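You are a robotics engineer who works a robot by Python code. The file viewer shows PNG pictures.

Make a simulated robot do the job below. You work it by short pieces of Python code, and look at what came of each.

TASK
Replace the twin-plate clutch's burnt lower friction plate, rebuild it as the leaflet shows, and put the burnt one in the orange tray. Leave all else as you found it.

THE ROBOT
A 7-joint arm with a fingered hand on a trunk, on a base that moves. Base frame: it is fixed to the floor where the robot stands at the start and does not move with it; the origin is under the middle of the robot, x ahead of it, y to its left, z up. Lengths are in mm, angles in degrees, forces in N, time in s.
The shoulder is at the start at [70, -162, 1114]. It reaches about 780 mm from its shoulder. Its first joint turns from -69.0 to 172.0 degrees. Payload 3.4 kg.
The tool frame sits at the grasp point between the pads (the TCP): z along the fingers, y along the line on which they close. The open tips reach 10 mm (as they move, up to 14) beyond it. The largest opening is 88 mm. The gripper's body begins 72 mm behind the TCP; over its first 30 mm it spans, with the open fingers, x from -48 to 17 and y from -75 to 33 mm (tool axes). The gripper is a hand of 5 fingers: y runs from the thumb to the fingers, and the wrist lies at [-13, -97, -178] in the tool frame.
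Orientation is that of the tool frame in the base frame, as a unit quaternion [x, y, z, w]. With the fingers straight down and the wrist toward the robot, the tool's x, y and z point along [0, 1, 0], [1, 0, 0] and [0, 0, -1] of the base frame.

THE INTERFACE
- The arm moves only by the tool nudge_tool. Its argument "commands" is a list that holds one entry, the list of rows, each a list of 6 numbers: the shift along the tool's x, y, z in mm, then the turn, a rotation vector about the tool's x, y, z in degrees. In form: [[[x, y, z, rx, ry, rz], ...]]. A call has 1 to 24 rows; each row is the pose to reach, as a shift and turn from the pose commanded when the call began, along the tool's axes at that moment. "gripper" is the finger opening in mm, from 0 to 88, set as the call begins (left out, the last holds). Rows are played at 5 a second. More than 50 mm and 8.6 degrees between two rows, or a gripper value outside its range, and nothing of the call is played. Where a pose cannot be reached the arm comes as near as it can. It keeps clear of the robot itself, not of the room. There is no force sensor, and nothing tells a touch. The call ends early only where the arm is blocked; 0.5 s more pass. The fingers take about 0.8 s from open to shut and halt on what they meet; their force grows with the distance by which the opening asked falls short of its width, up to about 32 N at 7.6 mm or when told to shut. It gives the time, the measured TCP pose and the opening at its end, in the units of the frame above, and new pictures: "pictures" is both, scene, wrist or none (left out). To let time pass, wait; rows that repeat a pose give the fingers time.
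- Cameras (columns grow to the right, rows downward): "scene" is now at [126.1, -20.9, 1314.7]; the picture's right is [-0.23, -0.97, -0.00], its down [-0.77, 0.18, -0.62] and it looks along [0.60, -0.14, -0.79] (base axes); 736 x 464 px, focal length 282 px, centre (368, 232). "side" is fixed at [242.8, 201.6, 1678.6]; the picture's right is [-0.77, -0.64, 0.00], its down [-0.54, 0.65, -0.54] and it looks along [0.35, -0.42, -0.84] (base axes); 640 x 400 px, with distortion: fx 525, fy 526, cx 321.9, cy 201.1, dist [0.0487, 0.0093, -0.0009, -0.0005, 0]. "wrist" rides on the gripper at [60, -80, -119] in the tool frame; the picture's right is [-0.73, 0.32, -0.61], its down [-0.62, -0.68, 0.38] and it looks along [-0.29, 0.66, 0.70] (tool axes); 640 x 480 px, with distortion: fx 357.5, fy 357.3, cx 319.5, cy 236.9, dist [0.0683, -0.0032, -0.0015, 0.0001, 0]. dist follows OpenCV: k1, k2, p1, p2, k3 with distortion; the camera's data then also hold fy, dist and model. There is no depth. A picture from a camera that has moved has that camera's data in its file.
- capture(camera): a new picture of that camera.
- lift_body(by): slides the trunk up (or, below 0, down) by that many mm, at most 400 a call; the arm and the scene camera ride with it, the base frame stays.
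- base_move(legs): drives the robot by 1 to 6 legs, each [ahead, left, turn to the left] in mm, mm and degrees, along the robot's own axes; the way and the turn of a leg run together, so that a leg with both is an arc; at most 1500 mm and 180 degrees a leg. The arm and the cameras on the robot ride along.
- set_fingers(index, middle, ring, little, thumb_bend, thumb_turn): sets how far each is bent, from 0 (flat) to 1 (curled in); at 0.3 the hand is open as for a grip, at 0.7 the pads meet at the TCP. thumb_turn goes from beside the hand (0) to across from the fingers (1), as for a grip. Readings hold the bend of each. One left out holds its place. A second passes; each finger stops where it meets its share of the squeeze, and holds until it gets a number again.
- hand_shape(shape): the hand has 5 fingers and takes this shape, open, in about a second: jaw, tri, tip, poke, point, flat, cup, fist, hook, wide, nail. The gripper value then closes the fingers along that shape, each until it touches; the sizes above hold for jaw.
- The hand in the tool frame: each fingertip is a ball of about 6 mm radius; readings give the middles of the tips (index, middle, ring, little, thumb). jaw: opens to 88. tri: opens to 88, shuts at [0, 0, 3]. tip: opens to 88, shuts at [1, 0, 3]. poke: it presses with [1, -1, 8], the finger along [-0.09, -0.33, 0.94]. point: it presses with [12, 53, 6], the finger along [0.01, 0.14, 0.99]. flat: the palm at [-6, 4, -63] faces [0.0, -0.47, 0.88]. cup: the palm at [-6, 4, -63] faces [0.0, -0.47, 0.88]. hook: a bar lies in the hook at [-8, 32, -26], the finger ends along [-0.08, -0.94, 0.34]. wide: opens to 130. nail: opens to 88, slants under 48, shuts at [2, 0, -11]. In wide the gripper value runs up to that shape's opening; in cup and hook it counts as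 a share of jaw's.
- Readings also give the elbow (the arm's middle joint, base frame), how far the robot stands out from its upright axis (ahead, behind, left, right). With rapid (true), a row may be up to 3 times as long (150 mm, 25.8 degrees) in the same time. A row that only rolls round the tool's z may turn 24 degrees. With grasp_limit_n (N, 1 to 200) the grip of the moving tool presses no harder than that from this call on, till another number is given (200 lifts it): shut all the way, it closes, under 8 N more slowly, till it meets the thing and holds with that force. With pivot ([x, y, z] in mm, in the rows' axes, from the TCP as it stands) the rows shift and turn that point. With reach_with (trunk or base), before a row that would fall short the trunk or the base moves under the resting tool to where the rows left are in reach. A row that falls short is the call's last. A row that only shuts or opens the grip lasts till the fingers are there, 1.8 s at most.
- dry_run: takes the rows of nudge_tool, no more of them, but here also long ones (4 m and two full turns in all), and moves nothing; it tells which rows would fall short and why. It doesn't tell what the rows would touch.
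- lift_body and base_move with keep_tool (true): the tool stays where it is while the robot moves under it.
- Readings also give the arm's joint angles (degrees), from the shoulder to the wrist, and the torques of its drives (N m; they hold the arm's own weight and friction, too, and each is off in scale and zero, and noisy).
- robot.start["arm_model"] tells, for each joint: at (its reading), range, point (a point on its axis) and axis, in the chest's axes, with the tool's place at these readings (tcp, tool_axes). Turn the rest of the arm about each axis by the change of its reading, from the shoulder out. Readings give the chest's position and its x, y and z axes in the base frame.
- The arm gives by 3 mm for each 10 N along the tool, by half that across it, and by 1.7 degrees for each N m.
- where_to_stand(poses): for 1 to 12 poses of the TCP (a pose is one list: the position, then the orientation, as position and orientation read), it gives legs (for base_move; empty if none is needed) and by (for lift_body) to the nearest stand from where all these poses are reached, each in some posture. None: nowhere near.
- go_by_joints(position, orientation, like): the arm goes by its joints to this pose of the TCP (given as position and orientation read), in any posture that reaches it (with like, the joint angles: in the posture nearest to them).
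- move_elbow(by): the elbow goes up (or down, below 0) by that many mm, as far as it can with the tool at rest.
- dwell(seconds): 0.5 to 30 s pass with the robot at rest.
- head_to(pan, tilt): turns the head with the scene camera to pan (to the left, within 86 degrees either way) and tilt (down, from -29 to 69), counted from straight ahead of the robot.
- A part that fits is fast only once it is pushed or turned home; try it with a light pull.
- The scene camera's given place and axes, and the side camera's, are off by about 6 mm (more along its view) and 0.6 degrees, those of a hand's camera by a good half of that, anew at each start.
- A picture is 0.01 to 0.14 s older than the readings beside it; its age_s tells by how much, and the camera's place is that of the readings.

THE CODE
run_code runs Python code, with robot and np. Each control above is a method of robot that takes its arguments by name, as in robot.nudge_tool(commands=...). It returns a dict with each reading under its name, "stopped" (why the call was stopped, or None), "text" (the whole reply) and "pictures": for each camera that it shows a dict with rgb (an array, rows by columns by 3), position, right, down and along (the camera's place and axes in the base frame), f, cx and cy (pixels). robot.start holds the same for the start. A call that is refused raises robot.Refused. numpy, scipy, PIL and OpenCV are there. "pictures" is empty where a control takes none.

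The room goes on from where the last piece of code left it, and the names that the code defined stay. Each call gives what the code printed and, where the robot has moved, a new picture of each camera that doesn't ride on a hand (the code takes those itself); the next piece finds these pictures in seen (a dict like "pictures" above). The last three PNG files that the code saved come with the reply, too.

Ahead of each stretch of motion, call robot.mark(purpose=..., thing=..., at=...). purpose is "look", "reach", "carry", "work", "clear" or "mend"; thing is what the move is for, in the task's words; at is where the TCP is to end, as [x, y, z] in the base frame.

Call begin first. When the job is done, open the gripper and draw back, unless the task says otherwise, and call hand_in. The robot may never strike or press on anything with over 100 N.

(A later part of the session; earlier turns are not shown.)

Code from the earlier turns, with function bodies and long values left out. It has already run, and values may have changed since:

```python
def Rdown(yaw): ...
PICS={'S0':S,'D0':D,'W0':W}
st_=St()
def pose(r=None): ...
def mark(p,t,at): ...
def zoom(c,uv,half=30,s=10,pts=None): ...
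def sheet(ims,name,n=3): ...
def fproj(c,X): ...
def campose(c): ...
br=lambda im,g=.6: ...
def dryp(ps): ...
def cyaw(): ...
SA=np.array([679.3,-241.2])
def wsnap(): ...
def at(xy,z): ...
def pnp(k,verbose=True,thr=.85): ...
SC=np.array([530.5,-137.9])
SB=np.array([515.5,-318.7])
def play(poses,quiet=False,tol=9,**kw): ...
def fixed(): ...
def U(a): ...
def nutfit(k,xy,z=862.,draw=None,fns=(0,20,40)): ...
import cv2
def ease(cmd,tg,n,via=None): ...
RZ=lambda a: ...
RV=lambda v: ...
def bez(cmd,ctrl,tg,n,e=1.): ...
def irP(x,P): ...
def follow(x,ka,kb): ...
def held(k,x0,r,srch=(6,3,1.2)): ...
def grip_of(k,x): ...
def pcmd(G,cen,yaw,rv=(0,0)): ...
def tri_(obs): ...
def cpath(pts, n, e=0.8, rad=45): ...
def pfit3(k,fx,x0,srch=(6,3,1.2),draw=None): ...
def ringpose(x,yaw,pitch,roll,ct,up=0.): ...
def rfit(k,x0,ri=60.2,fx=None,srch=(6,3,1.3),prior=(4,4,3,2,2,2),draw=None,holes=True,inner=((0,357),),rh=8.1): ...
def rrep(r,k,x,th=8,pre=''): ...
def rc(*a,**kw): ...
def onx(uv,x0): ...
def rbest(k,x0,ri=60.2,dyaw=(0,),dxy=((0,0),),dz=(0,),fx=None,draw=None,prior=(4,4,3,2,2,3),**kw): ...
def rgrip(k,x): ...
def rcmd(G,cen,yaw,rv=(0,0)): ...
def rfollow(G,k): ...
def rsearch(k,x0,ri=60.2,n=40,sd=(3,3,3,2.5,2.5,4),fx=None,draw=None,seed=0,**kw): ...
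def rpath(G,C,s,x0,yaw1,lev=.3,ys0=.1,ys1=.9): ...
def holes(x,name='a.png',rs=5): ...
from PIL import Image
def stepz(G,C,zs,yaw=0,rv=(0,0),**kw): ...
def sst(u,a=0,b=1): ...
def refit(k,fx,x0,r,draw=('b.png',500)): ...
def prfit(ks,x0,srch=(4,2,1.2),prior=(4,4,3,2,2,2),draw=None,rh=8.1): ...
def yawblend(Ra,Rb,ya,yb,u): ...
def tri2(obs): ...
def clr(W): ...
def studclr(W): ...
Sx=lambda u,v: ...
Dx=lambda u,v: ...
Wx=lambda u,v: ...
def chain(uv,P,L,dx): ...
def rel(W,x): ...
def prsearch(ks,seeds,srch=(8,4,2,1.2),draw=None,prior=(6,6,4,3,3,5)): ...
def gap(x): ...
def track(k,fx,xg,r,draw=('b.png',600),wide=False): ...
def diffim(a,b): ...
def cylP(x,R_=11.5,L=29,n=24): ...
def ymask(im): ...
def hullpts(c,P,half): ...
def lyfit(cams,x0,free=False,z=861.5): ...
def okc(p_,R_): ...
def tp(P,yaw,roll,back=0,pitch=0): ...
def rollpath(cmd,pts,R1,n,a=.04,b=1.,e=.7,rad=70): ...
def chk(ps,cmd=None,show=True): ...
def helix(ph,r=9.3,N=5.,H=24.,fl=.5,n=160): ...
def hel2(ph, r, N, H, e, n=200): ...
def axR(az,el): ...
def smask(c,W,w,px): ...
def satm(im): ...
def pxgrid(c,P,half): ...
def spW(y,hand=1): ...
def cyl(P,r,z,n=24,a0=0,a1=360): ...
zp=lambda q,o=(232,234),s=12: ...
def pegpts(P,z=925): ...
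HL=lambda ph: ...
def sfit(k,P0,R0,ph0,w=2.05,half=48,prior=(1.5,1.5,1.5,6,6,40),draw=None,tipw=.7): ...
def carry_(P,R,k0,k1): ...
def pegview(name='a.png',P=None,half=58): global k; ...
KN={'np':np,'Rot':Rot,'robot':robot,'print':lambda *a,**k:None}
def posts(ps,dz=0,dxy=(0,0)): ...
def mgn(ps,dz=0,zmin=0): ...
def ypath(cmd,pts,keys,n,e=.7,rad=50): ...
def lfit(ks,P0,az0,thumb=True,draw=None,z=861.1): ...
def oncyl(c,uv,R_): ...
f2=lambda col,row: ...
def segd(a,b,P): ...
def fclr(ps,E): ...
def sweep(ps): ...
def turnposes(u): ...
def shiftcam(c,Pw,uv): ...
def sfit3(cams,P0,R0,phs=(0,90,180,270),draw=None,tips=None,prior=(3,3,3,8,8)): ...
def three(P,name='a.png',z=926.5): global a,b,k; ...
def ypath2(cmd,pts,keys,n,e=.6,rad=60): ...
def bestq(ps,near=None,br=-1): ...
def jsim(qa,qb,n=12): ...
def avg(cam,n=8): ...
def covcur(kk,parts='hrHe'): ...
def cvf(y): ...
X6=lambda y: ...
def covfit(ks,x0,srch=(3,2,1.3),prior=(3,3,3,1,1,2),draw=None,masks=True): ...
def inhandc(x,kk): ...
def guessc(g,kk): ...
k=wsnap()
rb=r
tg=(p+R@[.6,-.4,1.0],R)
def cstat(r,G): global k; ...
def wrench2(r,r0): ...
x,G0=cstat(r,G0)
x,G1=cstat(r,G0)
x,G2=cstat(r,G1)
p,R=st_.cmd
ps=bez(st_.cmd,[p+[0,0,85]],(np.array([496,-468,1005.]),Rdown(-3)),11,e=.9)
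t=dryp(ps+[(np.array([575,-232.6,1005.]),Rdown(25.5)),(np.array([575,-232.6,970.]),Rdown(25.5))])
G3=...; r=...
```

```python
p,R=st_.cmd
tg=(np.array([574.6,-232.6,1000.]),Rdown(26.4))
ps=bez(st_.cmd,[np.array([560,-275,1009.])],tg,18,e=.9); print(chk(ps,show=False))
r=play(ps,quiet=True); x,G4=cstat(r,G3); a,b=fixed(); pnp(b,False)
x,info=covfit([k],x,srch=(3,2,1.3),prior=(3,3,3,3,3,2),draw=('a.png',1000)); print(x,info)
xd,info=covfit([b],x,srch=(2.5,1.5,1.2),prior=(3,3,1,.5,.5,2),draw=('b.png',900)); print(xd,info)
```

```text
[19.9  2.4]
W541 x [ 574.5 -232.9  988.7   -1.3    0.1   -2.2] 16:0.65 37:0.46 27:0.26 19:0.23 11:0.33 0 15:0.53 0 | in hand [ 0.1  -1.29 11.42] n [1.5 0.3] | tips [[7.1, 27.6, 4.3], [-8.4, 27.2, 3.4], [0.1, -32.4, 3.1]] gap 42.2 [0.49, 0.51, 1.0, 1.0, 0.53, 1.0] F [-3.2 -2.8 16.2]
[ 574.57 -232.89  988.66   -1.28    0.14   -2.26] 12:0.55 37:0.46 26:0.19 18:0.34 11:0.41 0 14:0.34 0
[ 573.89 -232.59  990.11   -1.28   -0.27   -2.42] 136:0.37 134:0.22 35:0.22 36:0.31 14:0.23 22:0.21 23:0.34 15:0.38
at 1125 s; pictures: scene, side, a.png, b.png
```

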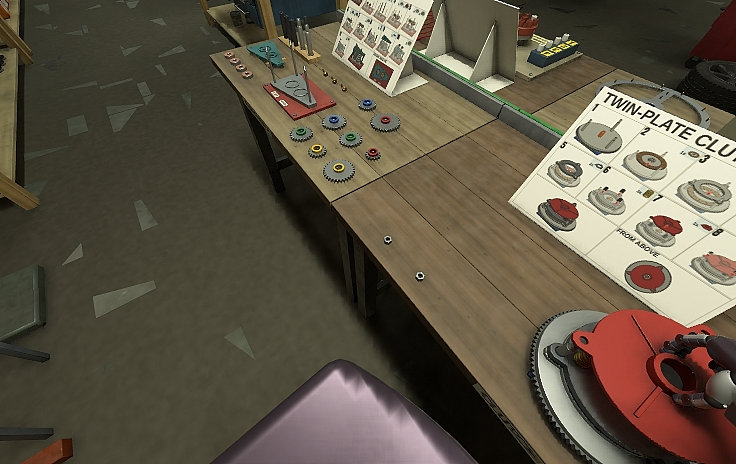

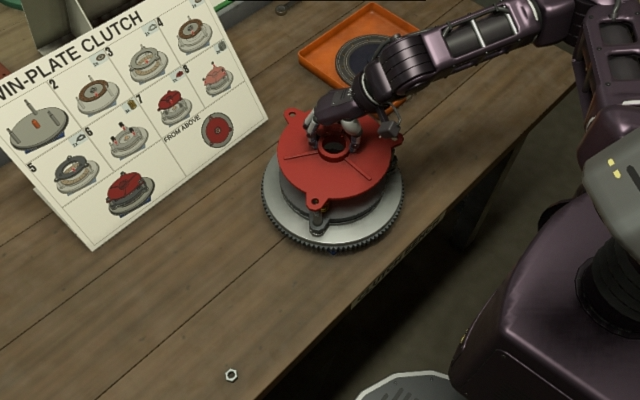

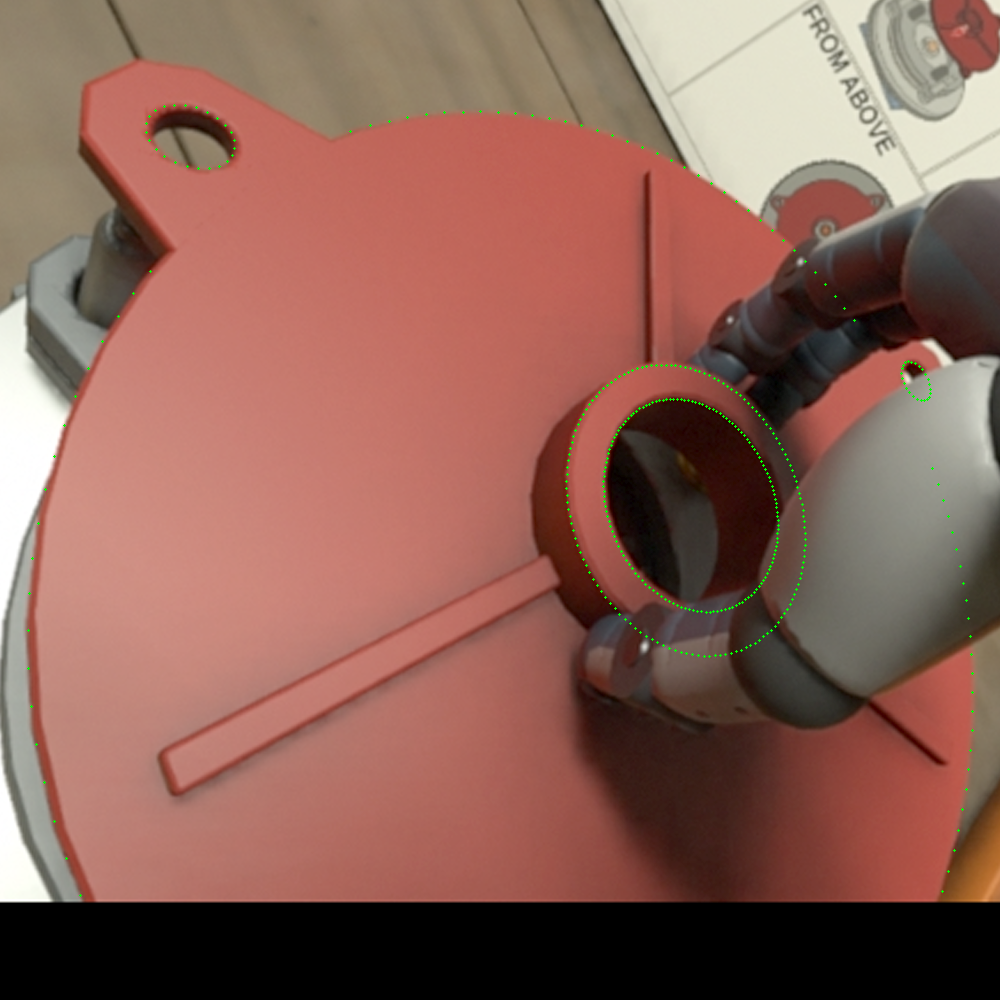

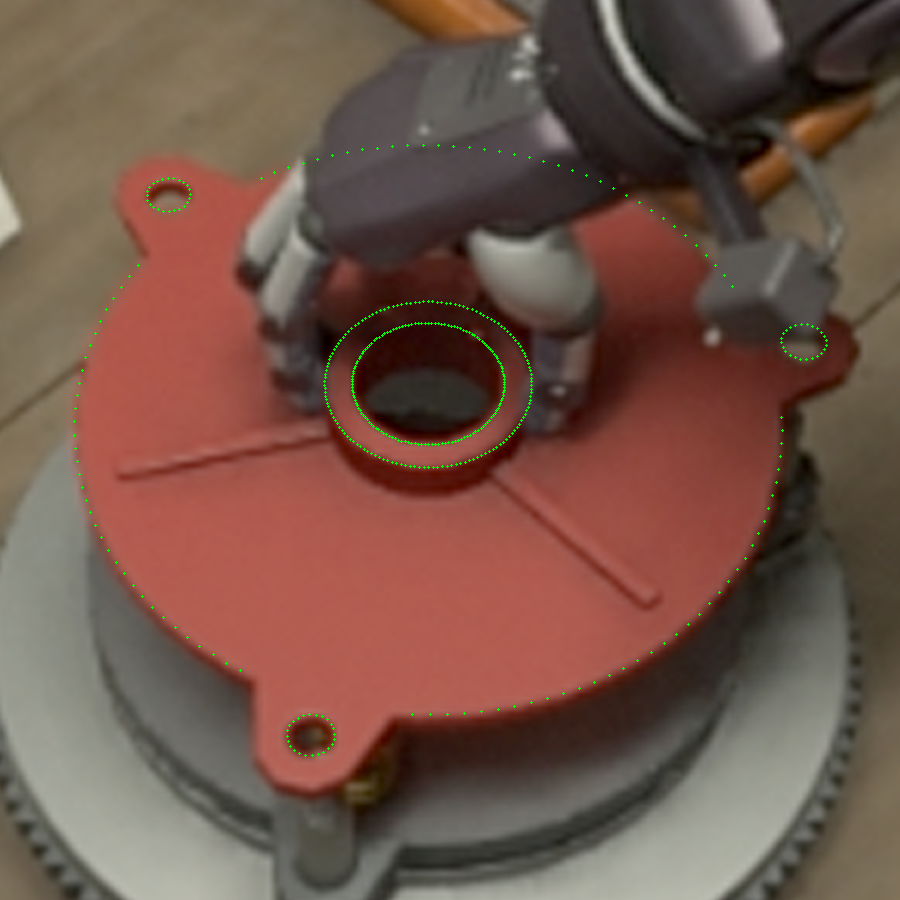

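```python
for kk in ('D0','D3','W71'):
    try:
        xx,info=covfit([kk],[575,-232.6,959.5,0,0,0],srch=(3,1.5,1.2),prior=(3,3,2,.3,.3,2)); print(kk,xx,info)
    except Exception as e: print(kk,e)
xj,info=covfit([k,b,a],x,srch=(2.5,1.5,1.2),prior=(3,3,3,3,3,2)); print(xj,info)
xs_,info=covfit([a],x,srch=(3,1.5,1.2),prior=(3,3,1,.5,.5,2)); print(xs_,info)
for nm,S_,az in (('A',SA,-4.8),('C',SC,115.2),('B',SB,235.2)): print(nm,np.round(irP(xj,np.array([[*(105*U(az)[:2]),-6]]))[0]-[S_[0],S_[1],975.5],1))
```

```text
D0 [ 574.69 -232.48  960.5     0.2     0.01   -1.76] 142:0.29 129:0.31 34:0.25 33:0.43 36:0.13 16:0.46 9:0.49 18:0.33
D3 [ 574.72 -232.62  960.39    0.13    0.07   -1.43] 140:0.30 130:0.33 36:0.19 33:0.51 34:0.19 16:0.38 16:0.27 9:0.27
W71 [ 575.41 -232.41  959.42    0.04    0.15    0.24] 5:0.72 34:0.22 29:0.25 16:0.29 10:0.23 0 17:0.46 0
[ 574.23 -233.21  989.73   -1.81   -0.16   -2.43] 14:0.31 30:0.37 26:0.25 17:0.42 2:0.28 0 13:0.20 0 137:0.35 133:0.23 35:0.24 36:0.42 12:0.55 22:0.32 24:0.29 13:0.59 140:0.35 122:0.23 32:0.27 33:0.51 3:0.16 13:0.40 24:0.23 0
[ 573.12 -232.86  990.97   -1.96    0.21   -2.53] 142:0.34 116:0.21 33:0.19 32:0.57 2:0.08 16:0.27 24:0.23 0
A [-0.9 -5.4  8.9]
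C [3.1 1.3 5.1]
B [-4.8  1.7 10.7]
at 1125 s; pictures: none, as the robot has not moved
```

```python
def cmove(x,xt):
    """command pose that takes the cover from pose x to pose xt"""
    Ra=RV([x[3],x[4],0])@RZ(x[5]); Rb=RV([xt[3],xt[4],0])@RZ(xt[5]); Q=Rb@Ra.T; p,R=st_.cmd
    return np.array(xt[:3])+Q@(p-np.array(x[:3])),Q@R
xm=np.array([574.3,-232.9,989.2,-1.45,0,-2.3])
tg=cmove(xm,[575.05,-232.55,984,0,0,0.05])
r=play(ease(st_.cmd,tg,4),quiet=True); x,G4=cstat(r,G4); a,b=fixed(); pnp(b,False)
xd,info=covfit([b],x,srch=(2.5,1.5,1.2),prior=(3,3,1,.5,.5,2)); print(xd,info)
def holeviews(x,name='a.png'):
    ims=[]
    for kk,S_,half in ((k,SC,50),(b,SC,12),(a,SC,15),(k,SA,30),(b,SA,12),(b,SB,12)):
        c=PICS[kk]; cb=dict(c); cb['rgb']=br(c['rgb'],.6); pts=cyl(S_,5,975.5,16)
        ims.append(cv2.resize(zoom(cb,fproj(c,np.array([[*S_[:2],x[2]-4]]))[0],half,600//(2*half),fproj(c,pts)),(500,500)))
    sheet(ims,name,3)
holeviews(x)
```

```text
W542 x [ 574.4 -234.2  982.8    0.4   -0.2    0.8] 11:0.51 34:0.46 28:0.14 15:0.26 11:0.25 0 11:0.30 0 | in hand [-0.89 -1.5  11.57] n [1.6 0.2] | tips [[7.1, 27.6, 4.3], [-8.4, 27.2, 3.4], [-0.9, -32.0, 3.2]] gap 41.6 [0.5, 0.51, 1.0, 1.0, 0.52, 1.0] F [-0.4 -2.5 14.1]
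[ 574.64 -233.91  984.73   -0.2    -1.32    1.29] 136:0.52 128:0.22 33:0.30 35:0.31 23:0.42 10:0.51 18:0.31 11:0.20
at 1126 s; pictures: scene, side, a.png
```

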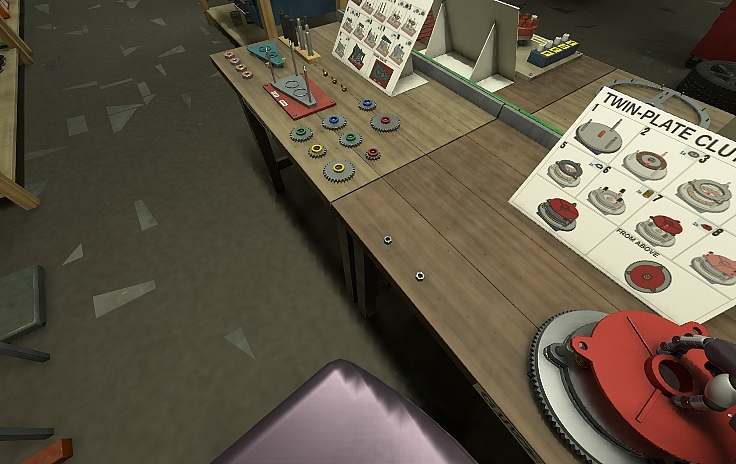

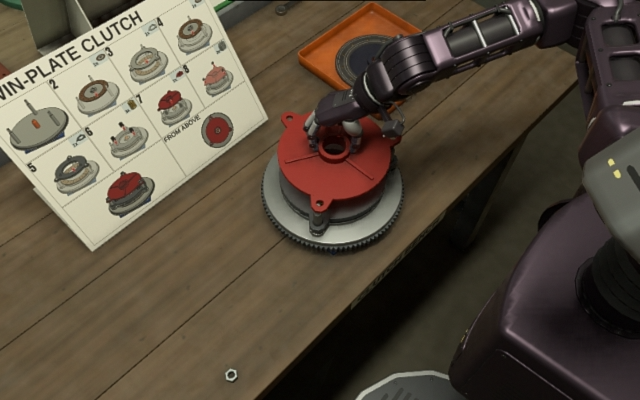

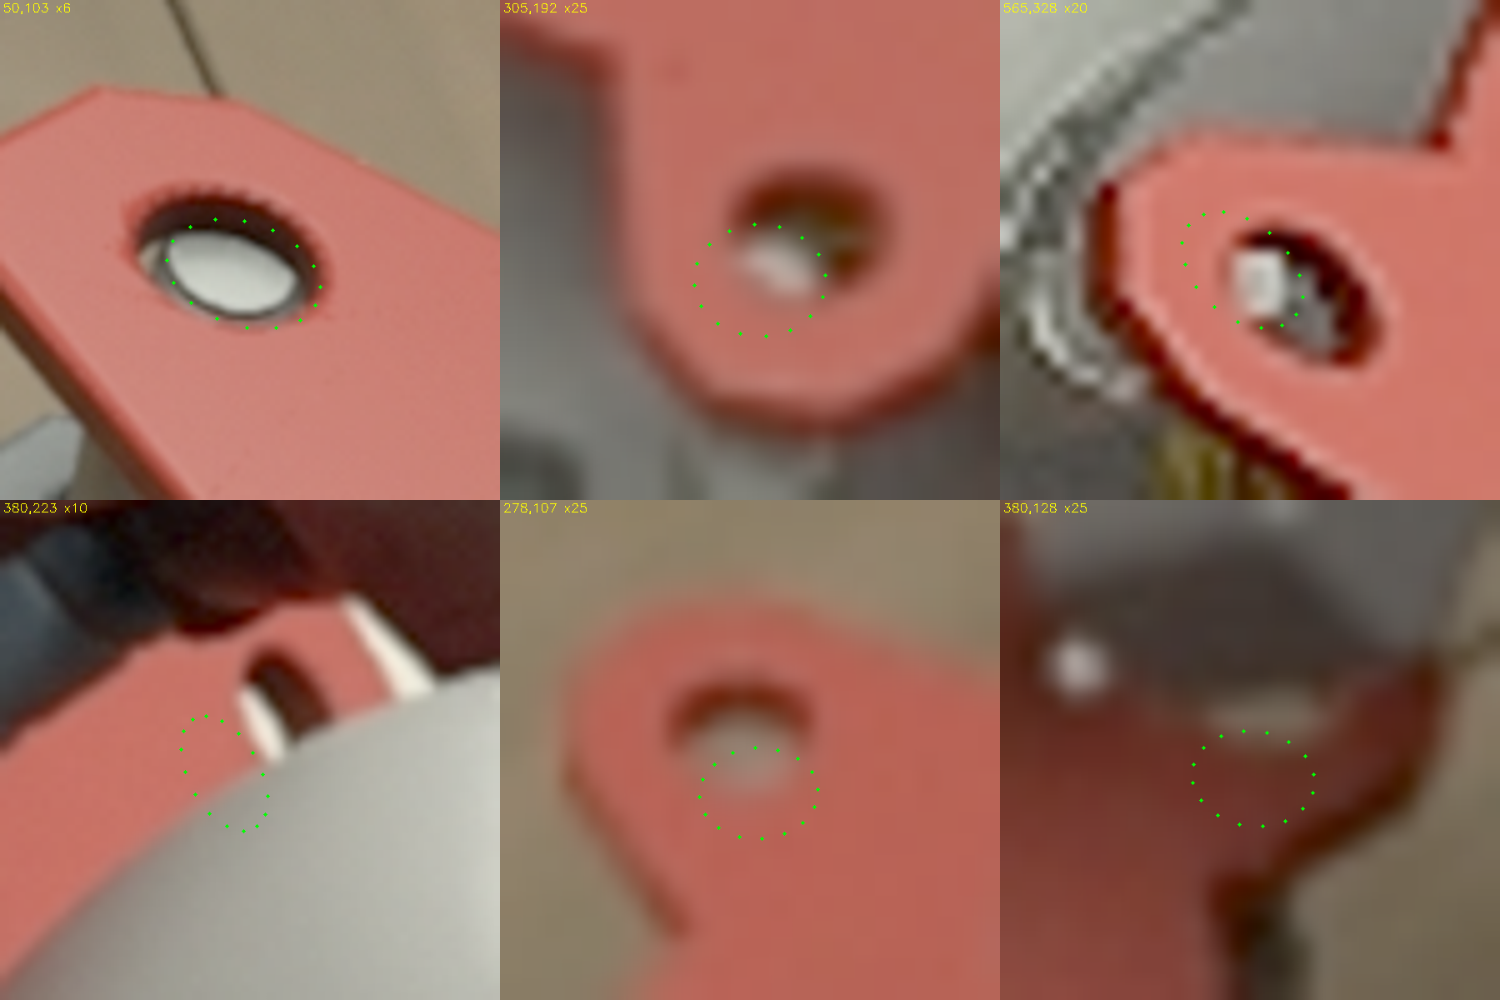

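```python
xm=np.array([574.5,-234.05,983.3,.2,-.5,1.0])
tg=cmove(xm,[575.0,-232.7,983,0,-.2,0.15])
r=play([tg,tg],quiet=True); x,G4=cstat(r,G4); a,b=fixed(); pnp(b,False)
xd,info=covfit([b],x,srch=(2.5,1.5,1.2),prior=(3,3,1,.5,.5,2)); print(xd,info)
holeviews(x)
for nm,S_,az in (('A',SA,-4.8),('C',SC,115.2),('B',SB,235.2)): print(nm,[np.round(irP(xx,np.array([[*(105*U(az)[:2]),-6]]))[0]-[S_[0],S_[1],975.5],1) for xx in (x,xd)])
```

```text
W543 x [ 576.2 -232.5  982.7   -0.5    0.2    0.8] 13:0.52 36:0.49 27:0.20 18:0.20 11:0.28 0 16:0.28 0 | in hand [-0.72 -1.47 11.57] n [2.  0.2] | tips [[7.1, 27.6, 4.3], [-8.4, 27.2, 3.4], [-0.9, -32.0, 3.2]] gap 41.7 [0.5, 0.51, 1.0, 1.0, 0.52, 1.0] F [-1.1 -1.9 14.6]
[ 574.97 -232.17  983.48   -0.73   -0.13    0.7 ] 128:0.53 130:0.16 34:0.17 36:0.30 18:0.45 20:0.18 24:0.24 14:0.39
A [array([1.6, 1.4, 1. ]), array([0.4, 1.5, 2.3])]
C [array([-0.4, -0.3,  0.6]), array([-1.4,  0.1,  0.7])]
B [array([ 2. , -0.9,  2.1]), array([ 0.6, -0.5,  2.9])]
at 1127 s; pictures: scene, side, a.png
```

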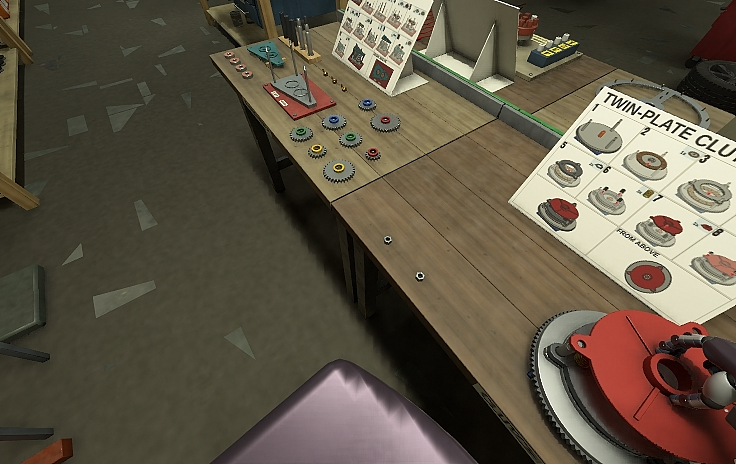

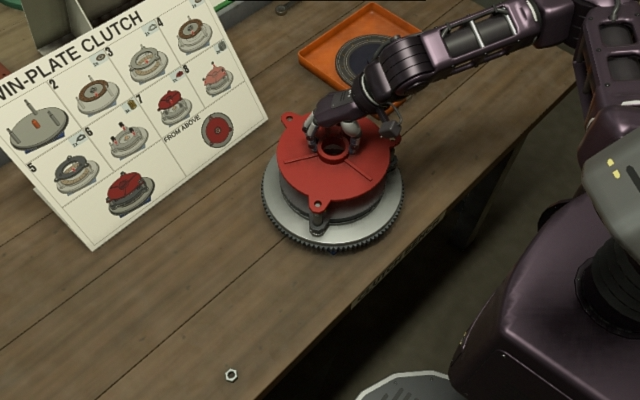

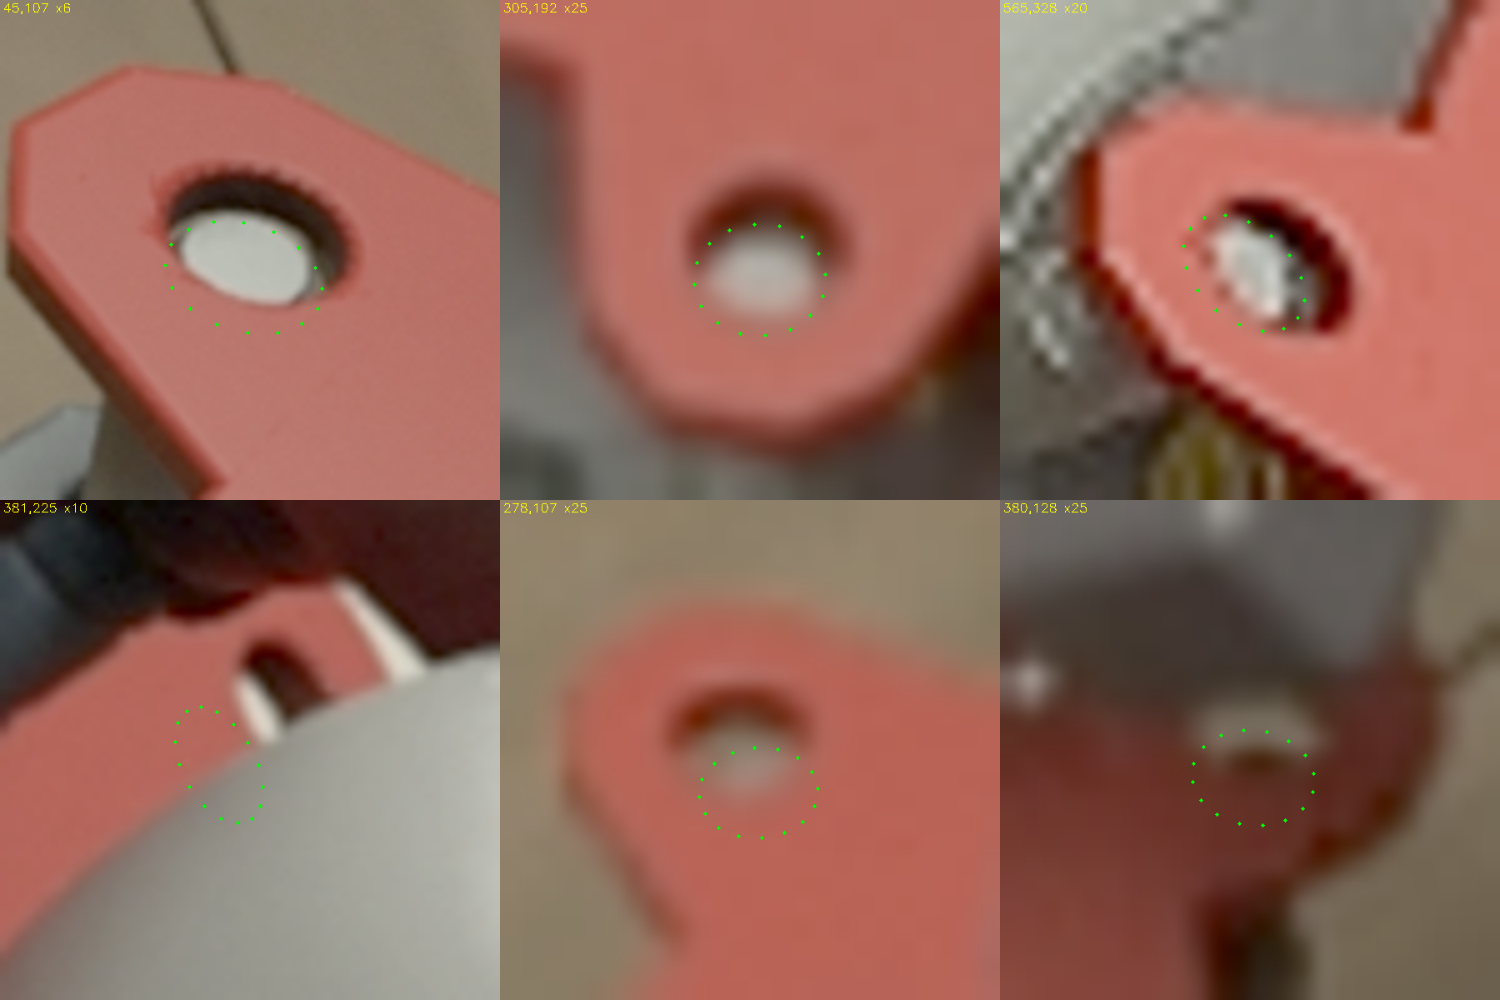

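```python
xm=np.array([575.5,-232.35,983.1,-.6,0,.72])
tg=cmove(xm,[574.95,-232.6,982.6,-.1,0,0.05]); p,R=tg
r=play([tg,(p+[0,0,-1.5],R),(p+[0,0,-3.2],R),(p+[0,0,-5],R)],quiet=True); x,G4=cstat(r,G4); a,b=fixed(); pnp(b,False)
xd,info=covfit([b],x,srch=(2.5,1.5,1.2),prior=(3,3,1,.5,.5,2)); print(xd,info)
holeviews(x)
for nm,S_,az in (('A',SA,-4.8),('C',SC,115.2),('B',SB,235.2)): print(nm,[np.round(irP(xx,np.array([[*(105*U(az)[:2]),-6]]))[0]-[S_[0],S_[1],975.5],1) for xx in (x,xd)])
```

```text
W544 x [ 574.8 -232.9  978.1    0.1   -0.1    0.3] 13:0.43 35:0.44 28:0.17 16:0.39 11:0.24 0 15:0.56 0 | in hand [-0.66 -1.44 11.66] n [1.9 0.1] | tips [[7.1, 27.6, 4.3], [-8.4, 27.2, 3.4], [-0.9, -32.0, 3.2]] gap 41.7 [0.5, 0.51, 1.0, 1.0, 0.52, 1.0] F [-0.4 -1.  14.2]
[ 574.2  -232.28  979.47    0.23   -0.6     0.38] 135:0.47 123:0.24 35:0.29 36:0.28 19:0.34 21:0.15 18:0.29 13:0.26
A [array([ 0.2,  0. , -3.2]), array([-0.4,  0.8, -1. ])]
C [array([-0.8, -0.2, -3.3]), array([-1.6,  0.4, -2.1])]
B [array([-0.2, -0.7, -3.7]), array([-0.6, -0.2, -3. ])]
at 1128 s; pictures: scene, side, a.png
```

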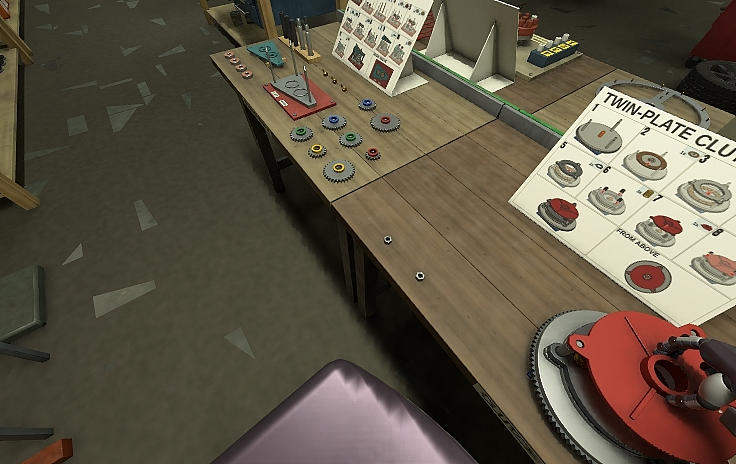

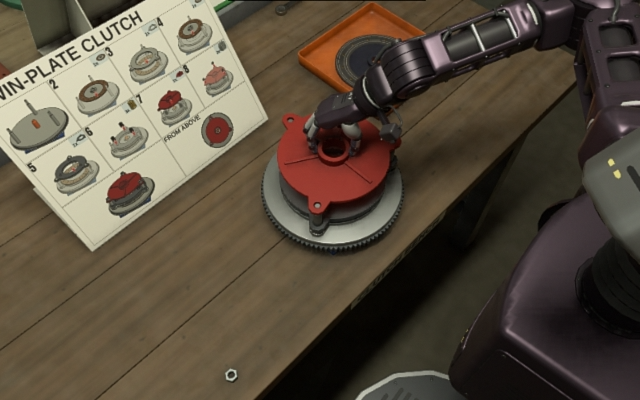

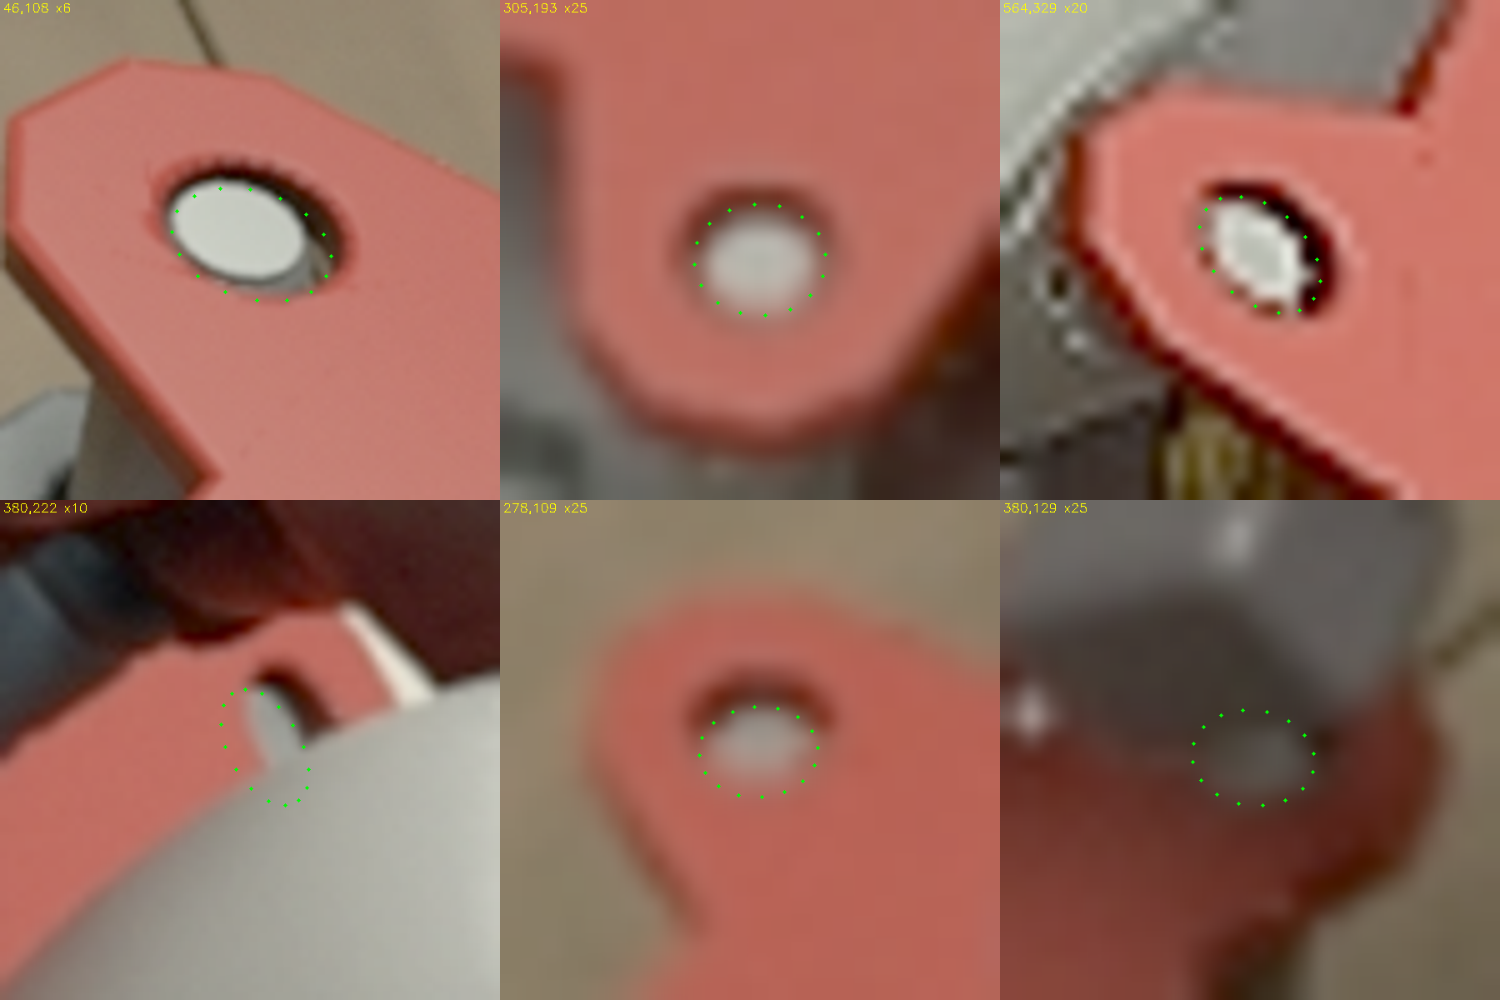

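```python
p,R=st_.cmd
r=play([(p+[.2,.1,-dz],R) for dz in (2.5,6,10,13.5,16.5,18.5,19.5)],quiet=True); x,G5=cstat(r,G4); a,b=fixed(); pnp(b,False)
xd,info=covfit([b],x,srch=(2.5,1.5,1.2),prior=(3,3,1,.5,.5,2)); print(xd,info,st_.cmd[0],pose()[0])
holeviews(x)
```

```text
W545 x [ 575.5 -232.   959.9    0.1    0.1    0. ] 13:0.26 36:0.23 28:0.45 13:0.39 11:0.25 0 19:0.54 0 | in hand [-0.54 -0.63 11.84] n [1.8 0.4] | tips [[7.1, 27.6, 4.3], [-8.4, 27.2, 3.4], [-0.9, -32.0, 3.2]] gap 41.6 [0.5, 0.51, 1.0, 1.0, 0.52, 1.0] F [-0.5 -4.2  9.6]
[ 574.96 -232.76  960.7     0.6    -0.45    0.06] 135:0.36 132:0.26 34:0.27 33:0.53 15:0.15 10:0.47 22:0.38 15:0.26 [ 575.59 -231.39  969.5 ] [ 577.5 -232.   972.6]
at 1130 s; pictures: scene, side, a.png
```

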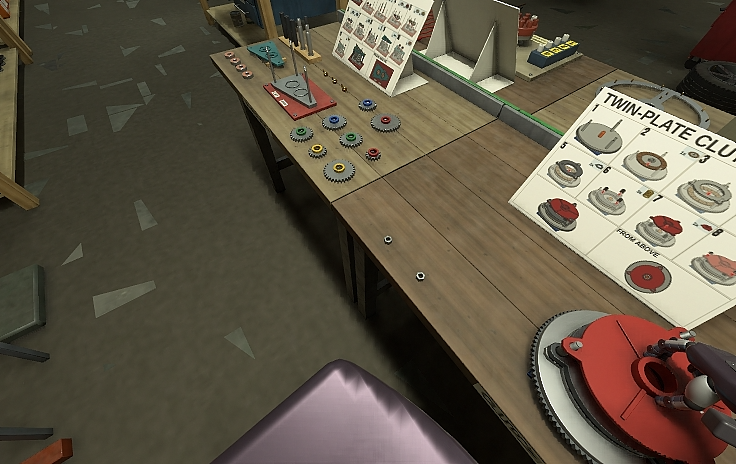

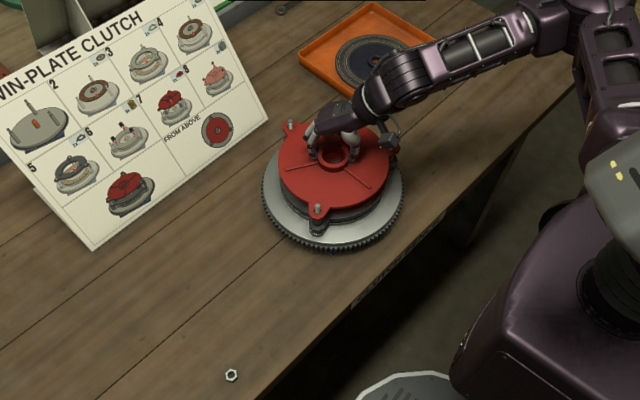

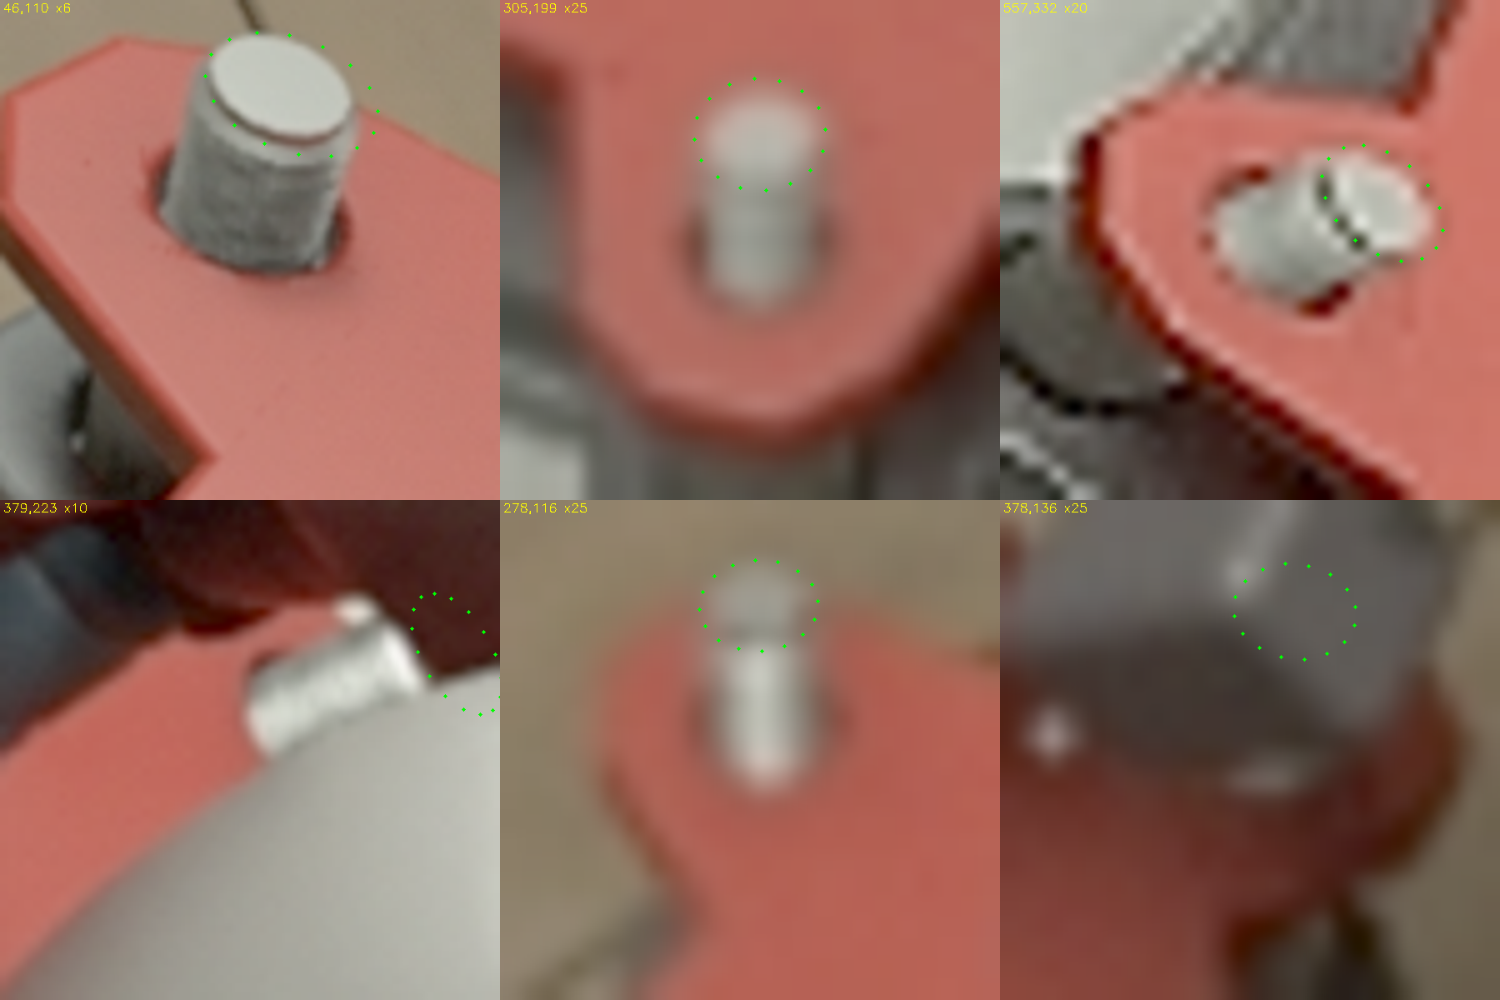

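```python
p,R=st_.cmd
mark('clear','cover',p+[0,0,35])
r=play([(p+[0,0,1.5],R)]*2,gripper=66,quiet=True); x,G5=cstat(r,G5)
NB=np.array([483.4,122.5,862.]); NC=np.array([491.8,237.7,862.])
a,b=fixed(); print(nutfit(b,NB[:2]),nutfit(a,NB[:2]),nutfit(a,NC[:2]))
sheet([zoom(PICS[b],fproj(PICS[b],NB[None])[0],12,20),zoom(PICS[a],fproj(PICS[a],NB[None])[0],12,20),zoom(PICS[a],fproj(PICS[a],NC[None])[0],12,20)],'a.png',3)
for nm,S_ in (('A',SA),('B',SB),('C',SC)):
    print(nm,''.join('#' if (lambda m:m.strip()!='-' and int(m[:3])>=3)(mgn((at(S_,974),Rdown(y)))) else '.' for y in range(-120,221,10)))
print('  '+''.join('|' if y%90==0 else ' ' for y in range(-120,221,10)))
```

```text
W546 x [ 575.5 -232.3  960.9    0.     0.1    0.1] 14:0.44 36:0.46 27:0.27 13:0.31 11:0.18 0 16:0.27 0 | in hand [ 0.22 -0.07 10.62] n [1.9 0.5] | tips [[6.4, 40.1, 4.4], [-7.1, 42.5, 2.6], [-0.8, -41.9, 2.1]] gap 70.9 [0.39, 0.36, 0.98, 0.99, 0.39, 0.99] F [-0.7 -1.6  9.6]
(array([482.1, 123.3,  53.8]), 3.03) (array([480.6, 121.6,  59.3]), 2.37) (array([490.4, 237.8,  54.4]), 2.83)
A ....###################............
B .........###################.......
C .....###########################...
     |        |        |        |
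at 1131 s; pictures: scene, side, a.png
```

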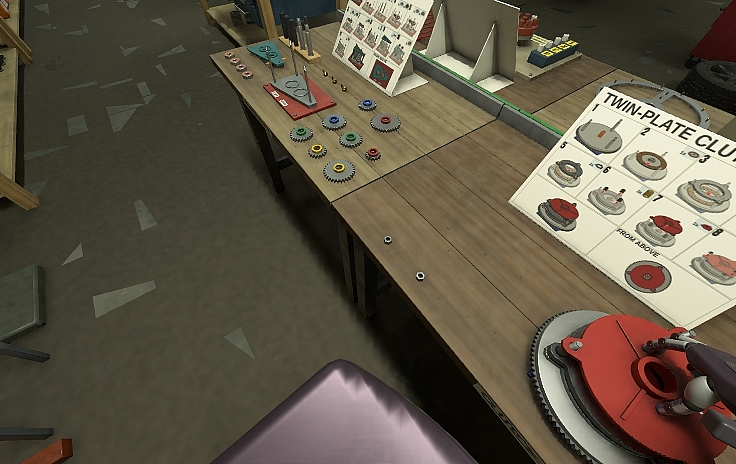

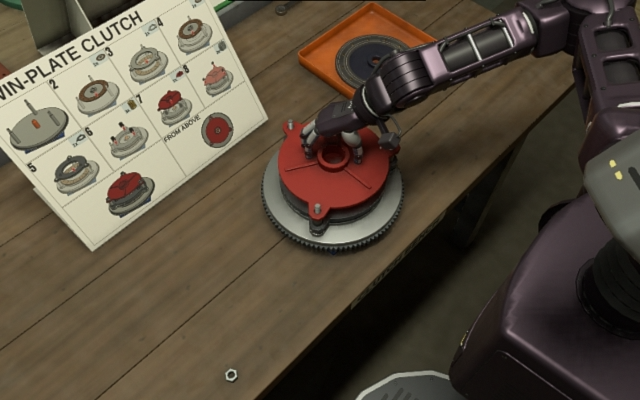

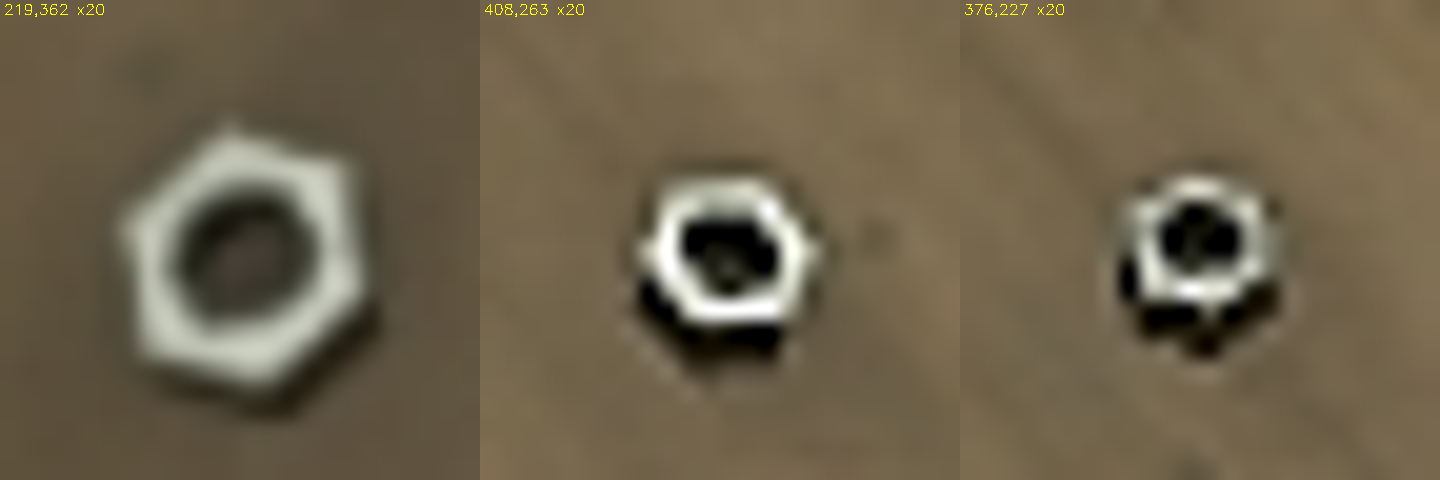

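```python
NB=np.array([481.8,122.7,862.]); print([mgn((NB,Rdown(y))) for y in (55,115)],[mgn((NC,Rdown(y))) for y in (55,85,115)])
p0=st_.cmd[0]; tg=(at(NB,890),Rdown(55))
ps=ypath2(st_.cmd,[p0+[0,2,45],[535,-40,1012],tg[0]+[4,-12,45],tg[0]],[(0,cyaw(),0),(.08,cyaw(),0),(.9,55,0),(1,55,0)],17,e=.7,rad=50)
print(chk(ps)); t=dryp(ps); print(t)
```

```text
[' 25(1111)', ' 24(1076)'] ['  5(1056)', '  6(1080)', '   -     ']
[ 576. -230.  983.] 12 1.8 cam [ 477. -214. 1102.] stud 54 zmin 978
[ 574. -225. 1000.] 18 0.0 cam [ 476. -208. 1119.] stud 60 zmin 995
[ 571. -207. 1013.] 23 0.2 cam [ 472. -191. 1132.] stud 77 zmin 1009
[ 565. -181. 1015.] 27 1.0 cam [ 466. -166. 1134.] stud 61 zmin 1011
[ 559. -152. 1014.] 30 1.9 cam [ 460. -140. 1133.] stud 39 zmin 1010
[ 552. -122. 1014.] 31 2.6 cam [ 453. -115. 1133.] stud 26 zmin 1009
[ 546.  -91. 1013.] 31 3.2 cam [ 446.  -90. 1132.] stud 32 zmin 1009
[ 539.  -60. 1011.] 32 3.6 cam [ 439.  -65. 1130.] stud 52 zmin 1006
[ 531.  -30. 1004.] 32 3.7 cam [ 432.  -41. 1123.] stud 75 zmin 999
[522.  -2. 992.] 32 3.5 cam [ 424.  -19. 1111.] stud 99 zmin 988
[514.  26. 978.] 32 3.1 cam [ 416.    3. 1097.] stud 125 zmin 974
[505.  52. 965.] 31 2.5 cam [ 409.   25. 1084.] stud 151 zmin 960
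[497.  78. 952.] 30 1.7 cam [ 401.   48. 1071.] stud 177 zmin 947
[490.  99. 936.] 27 0.7 cam [ 395.   68. 1055.] stud 199 zmin 931
[485. 112. 917.] 23 0.0 cam [ 390.   81. 1036.] stud 213 zmin 913
[483. 119. 901.] 18 0.0 cam [ 388.   88. 1020.] stud 221 zmin 897
[482. 123. 890.] 12 0.0 cam [ 387.   92. 1009.] stud 224 zmin 886
[31.8  3.7]
every row is in reach
fingertips at the last pose, as now bent (base frame): [[499.0, 159.0, 888.0], [512.0, 154.0, 889.0], [496.0, 105.0, 942.0], [503.0, 99.0, 946.0], [458.0, 87.0, 890.0]]
at 1131 s; pictures: scene, side
```

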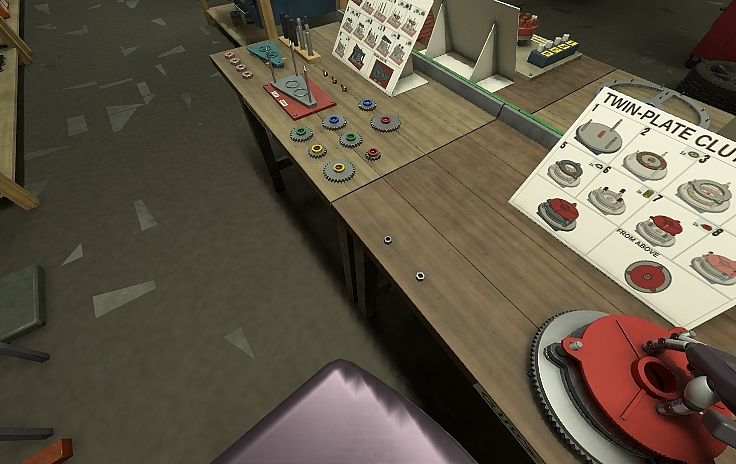

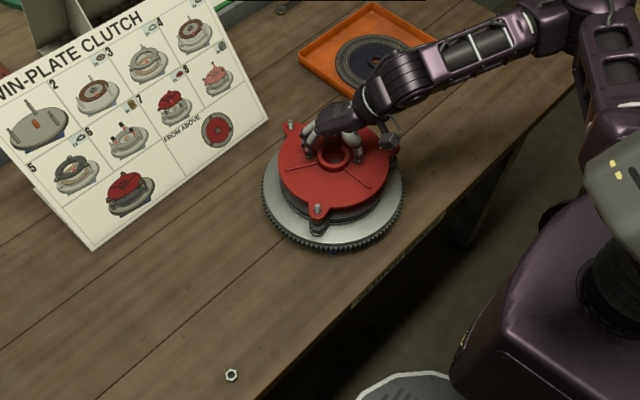

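```python
r=play(ps[:2],quiet=True); mark('reach','nut',at(NB,861))
r=play(ps[2:],gripper=29,grasp_limit_n=9); k=wsnap(); print(k,campose(PICS[k])[0],r['fingertips'])
print(nutfit(k,NB[:2]))
c=PICS[k]; Image.fromarray(br(c['rgb'],.8)).resize((1280,960),Image.BICUBIC).save('c.png')
```

```text
t=1136.2 p [481.4 120.8 890.9] yaw 55.2 z-ax [-0.62 -0.05] gap 29.1 q [70.8, 3.2, -103.1, 104.1, 36.1, -59.8, 60.8]  
   err [-0.4 -1.9  0.9] [-0.05  0.62  0.2 ]
W547 [481.48 121.77 892.42] [[6.9, 19.6, 3.3], [-7.7, 19.6, 4.4], [-21.0, -5.5, -45.6], [-30.3, -6.7, -52.3], [0.8, -22.7, 2.7]]
(array([482.8, 123.9,  18.1]), 3.41)
at 1136 s; pictures: scene, side, c.png
```

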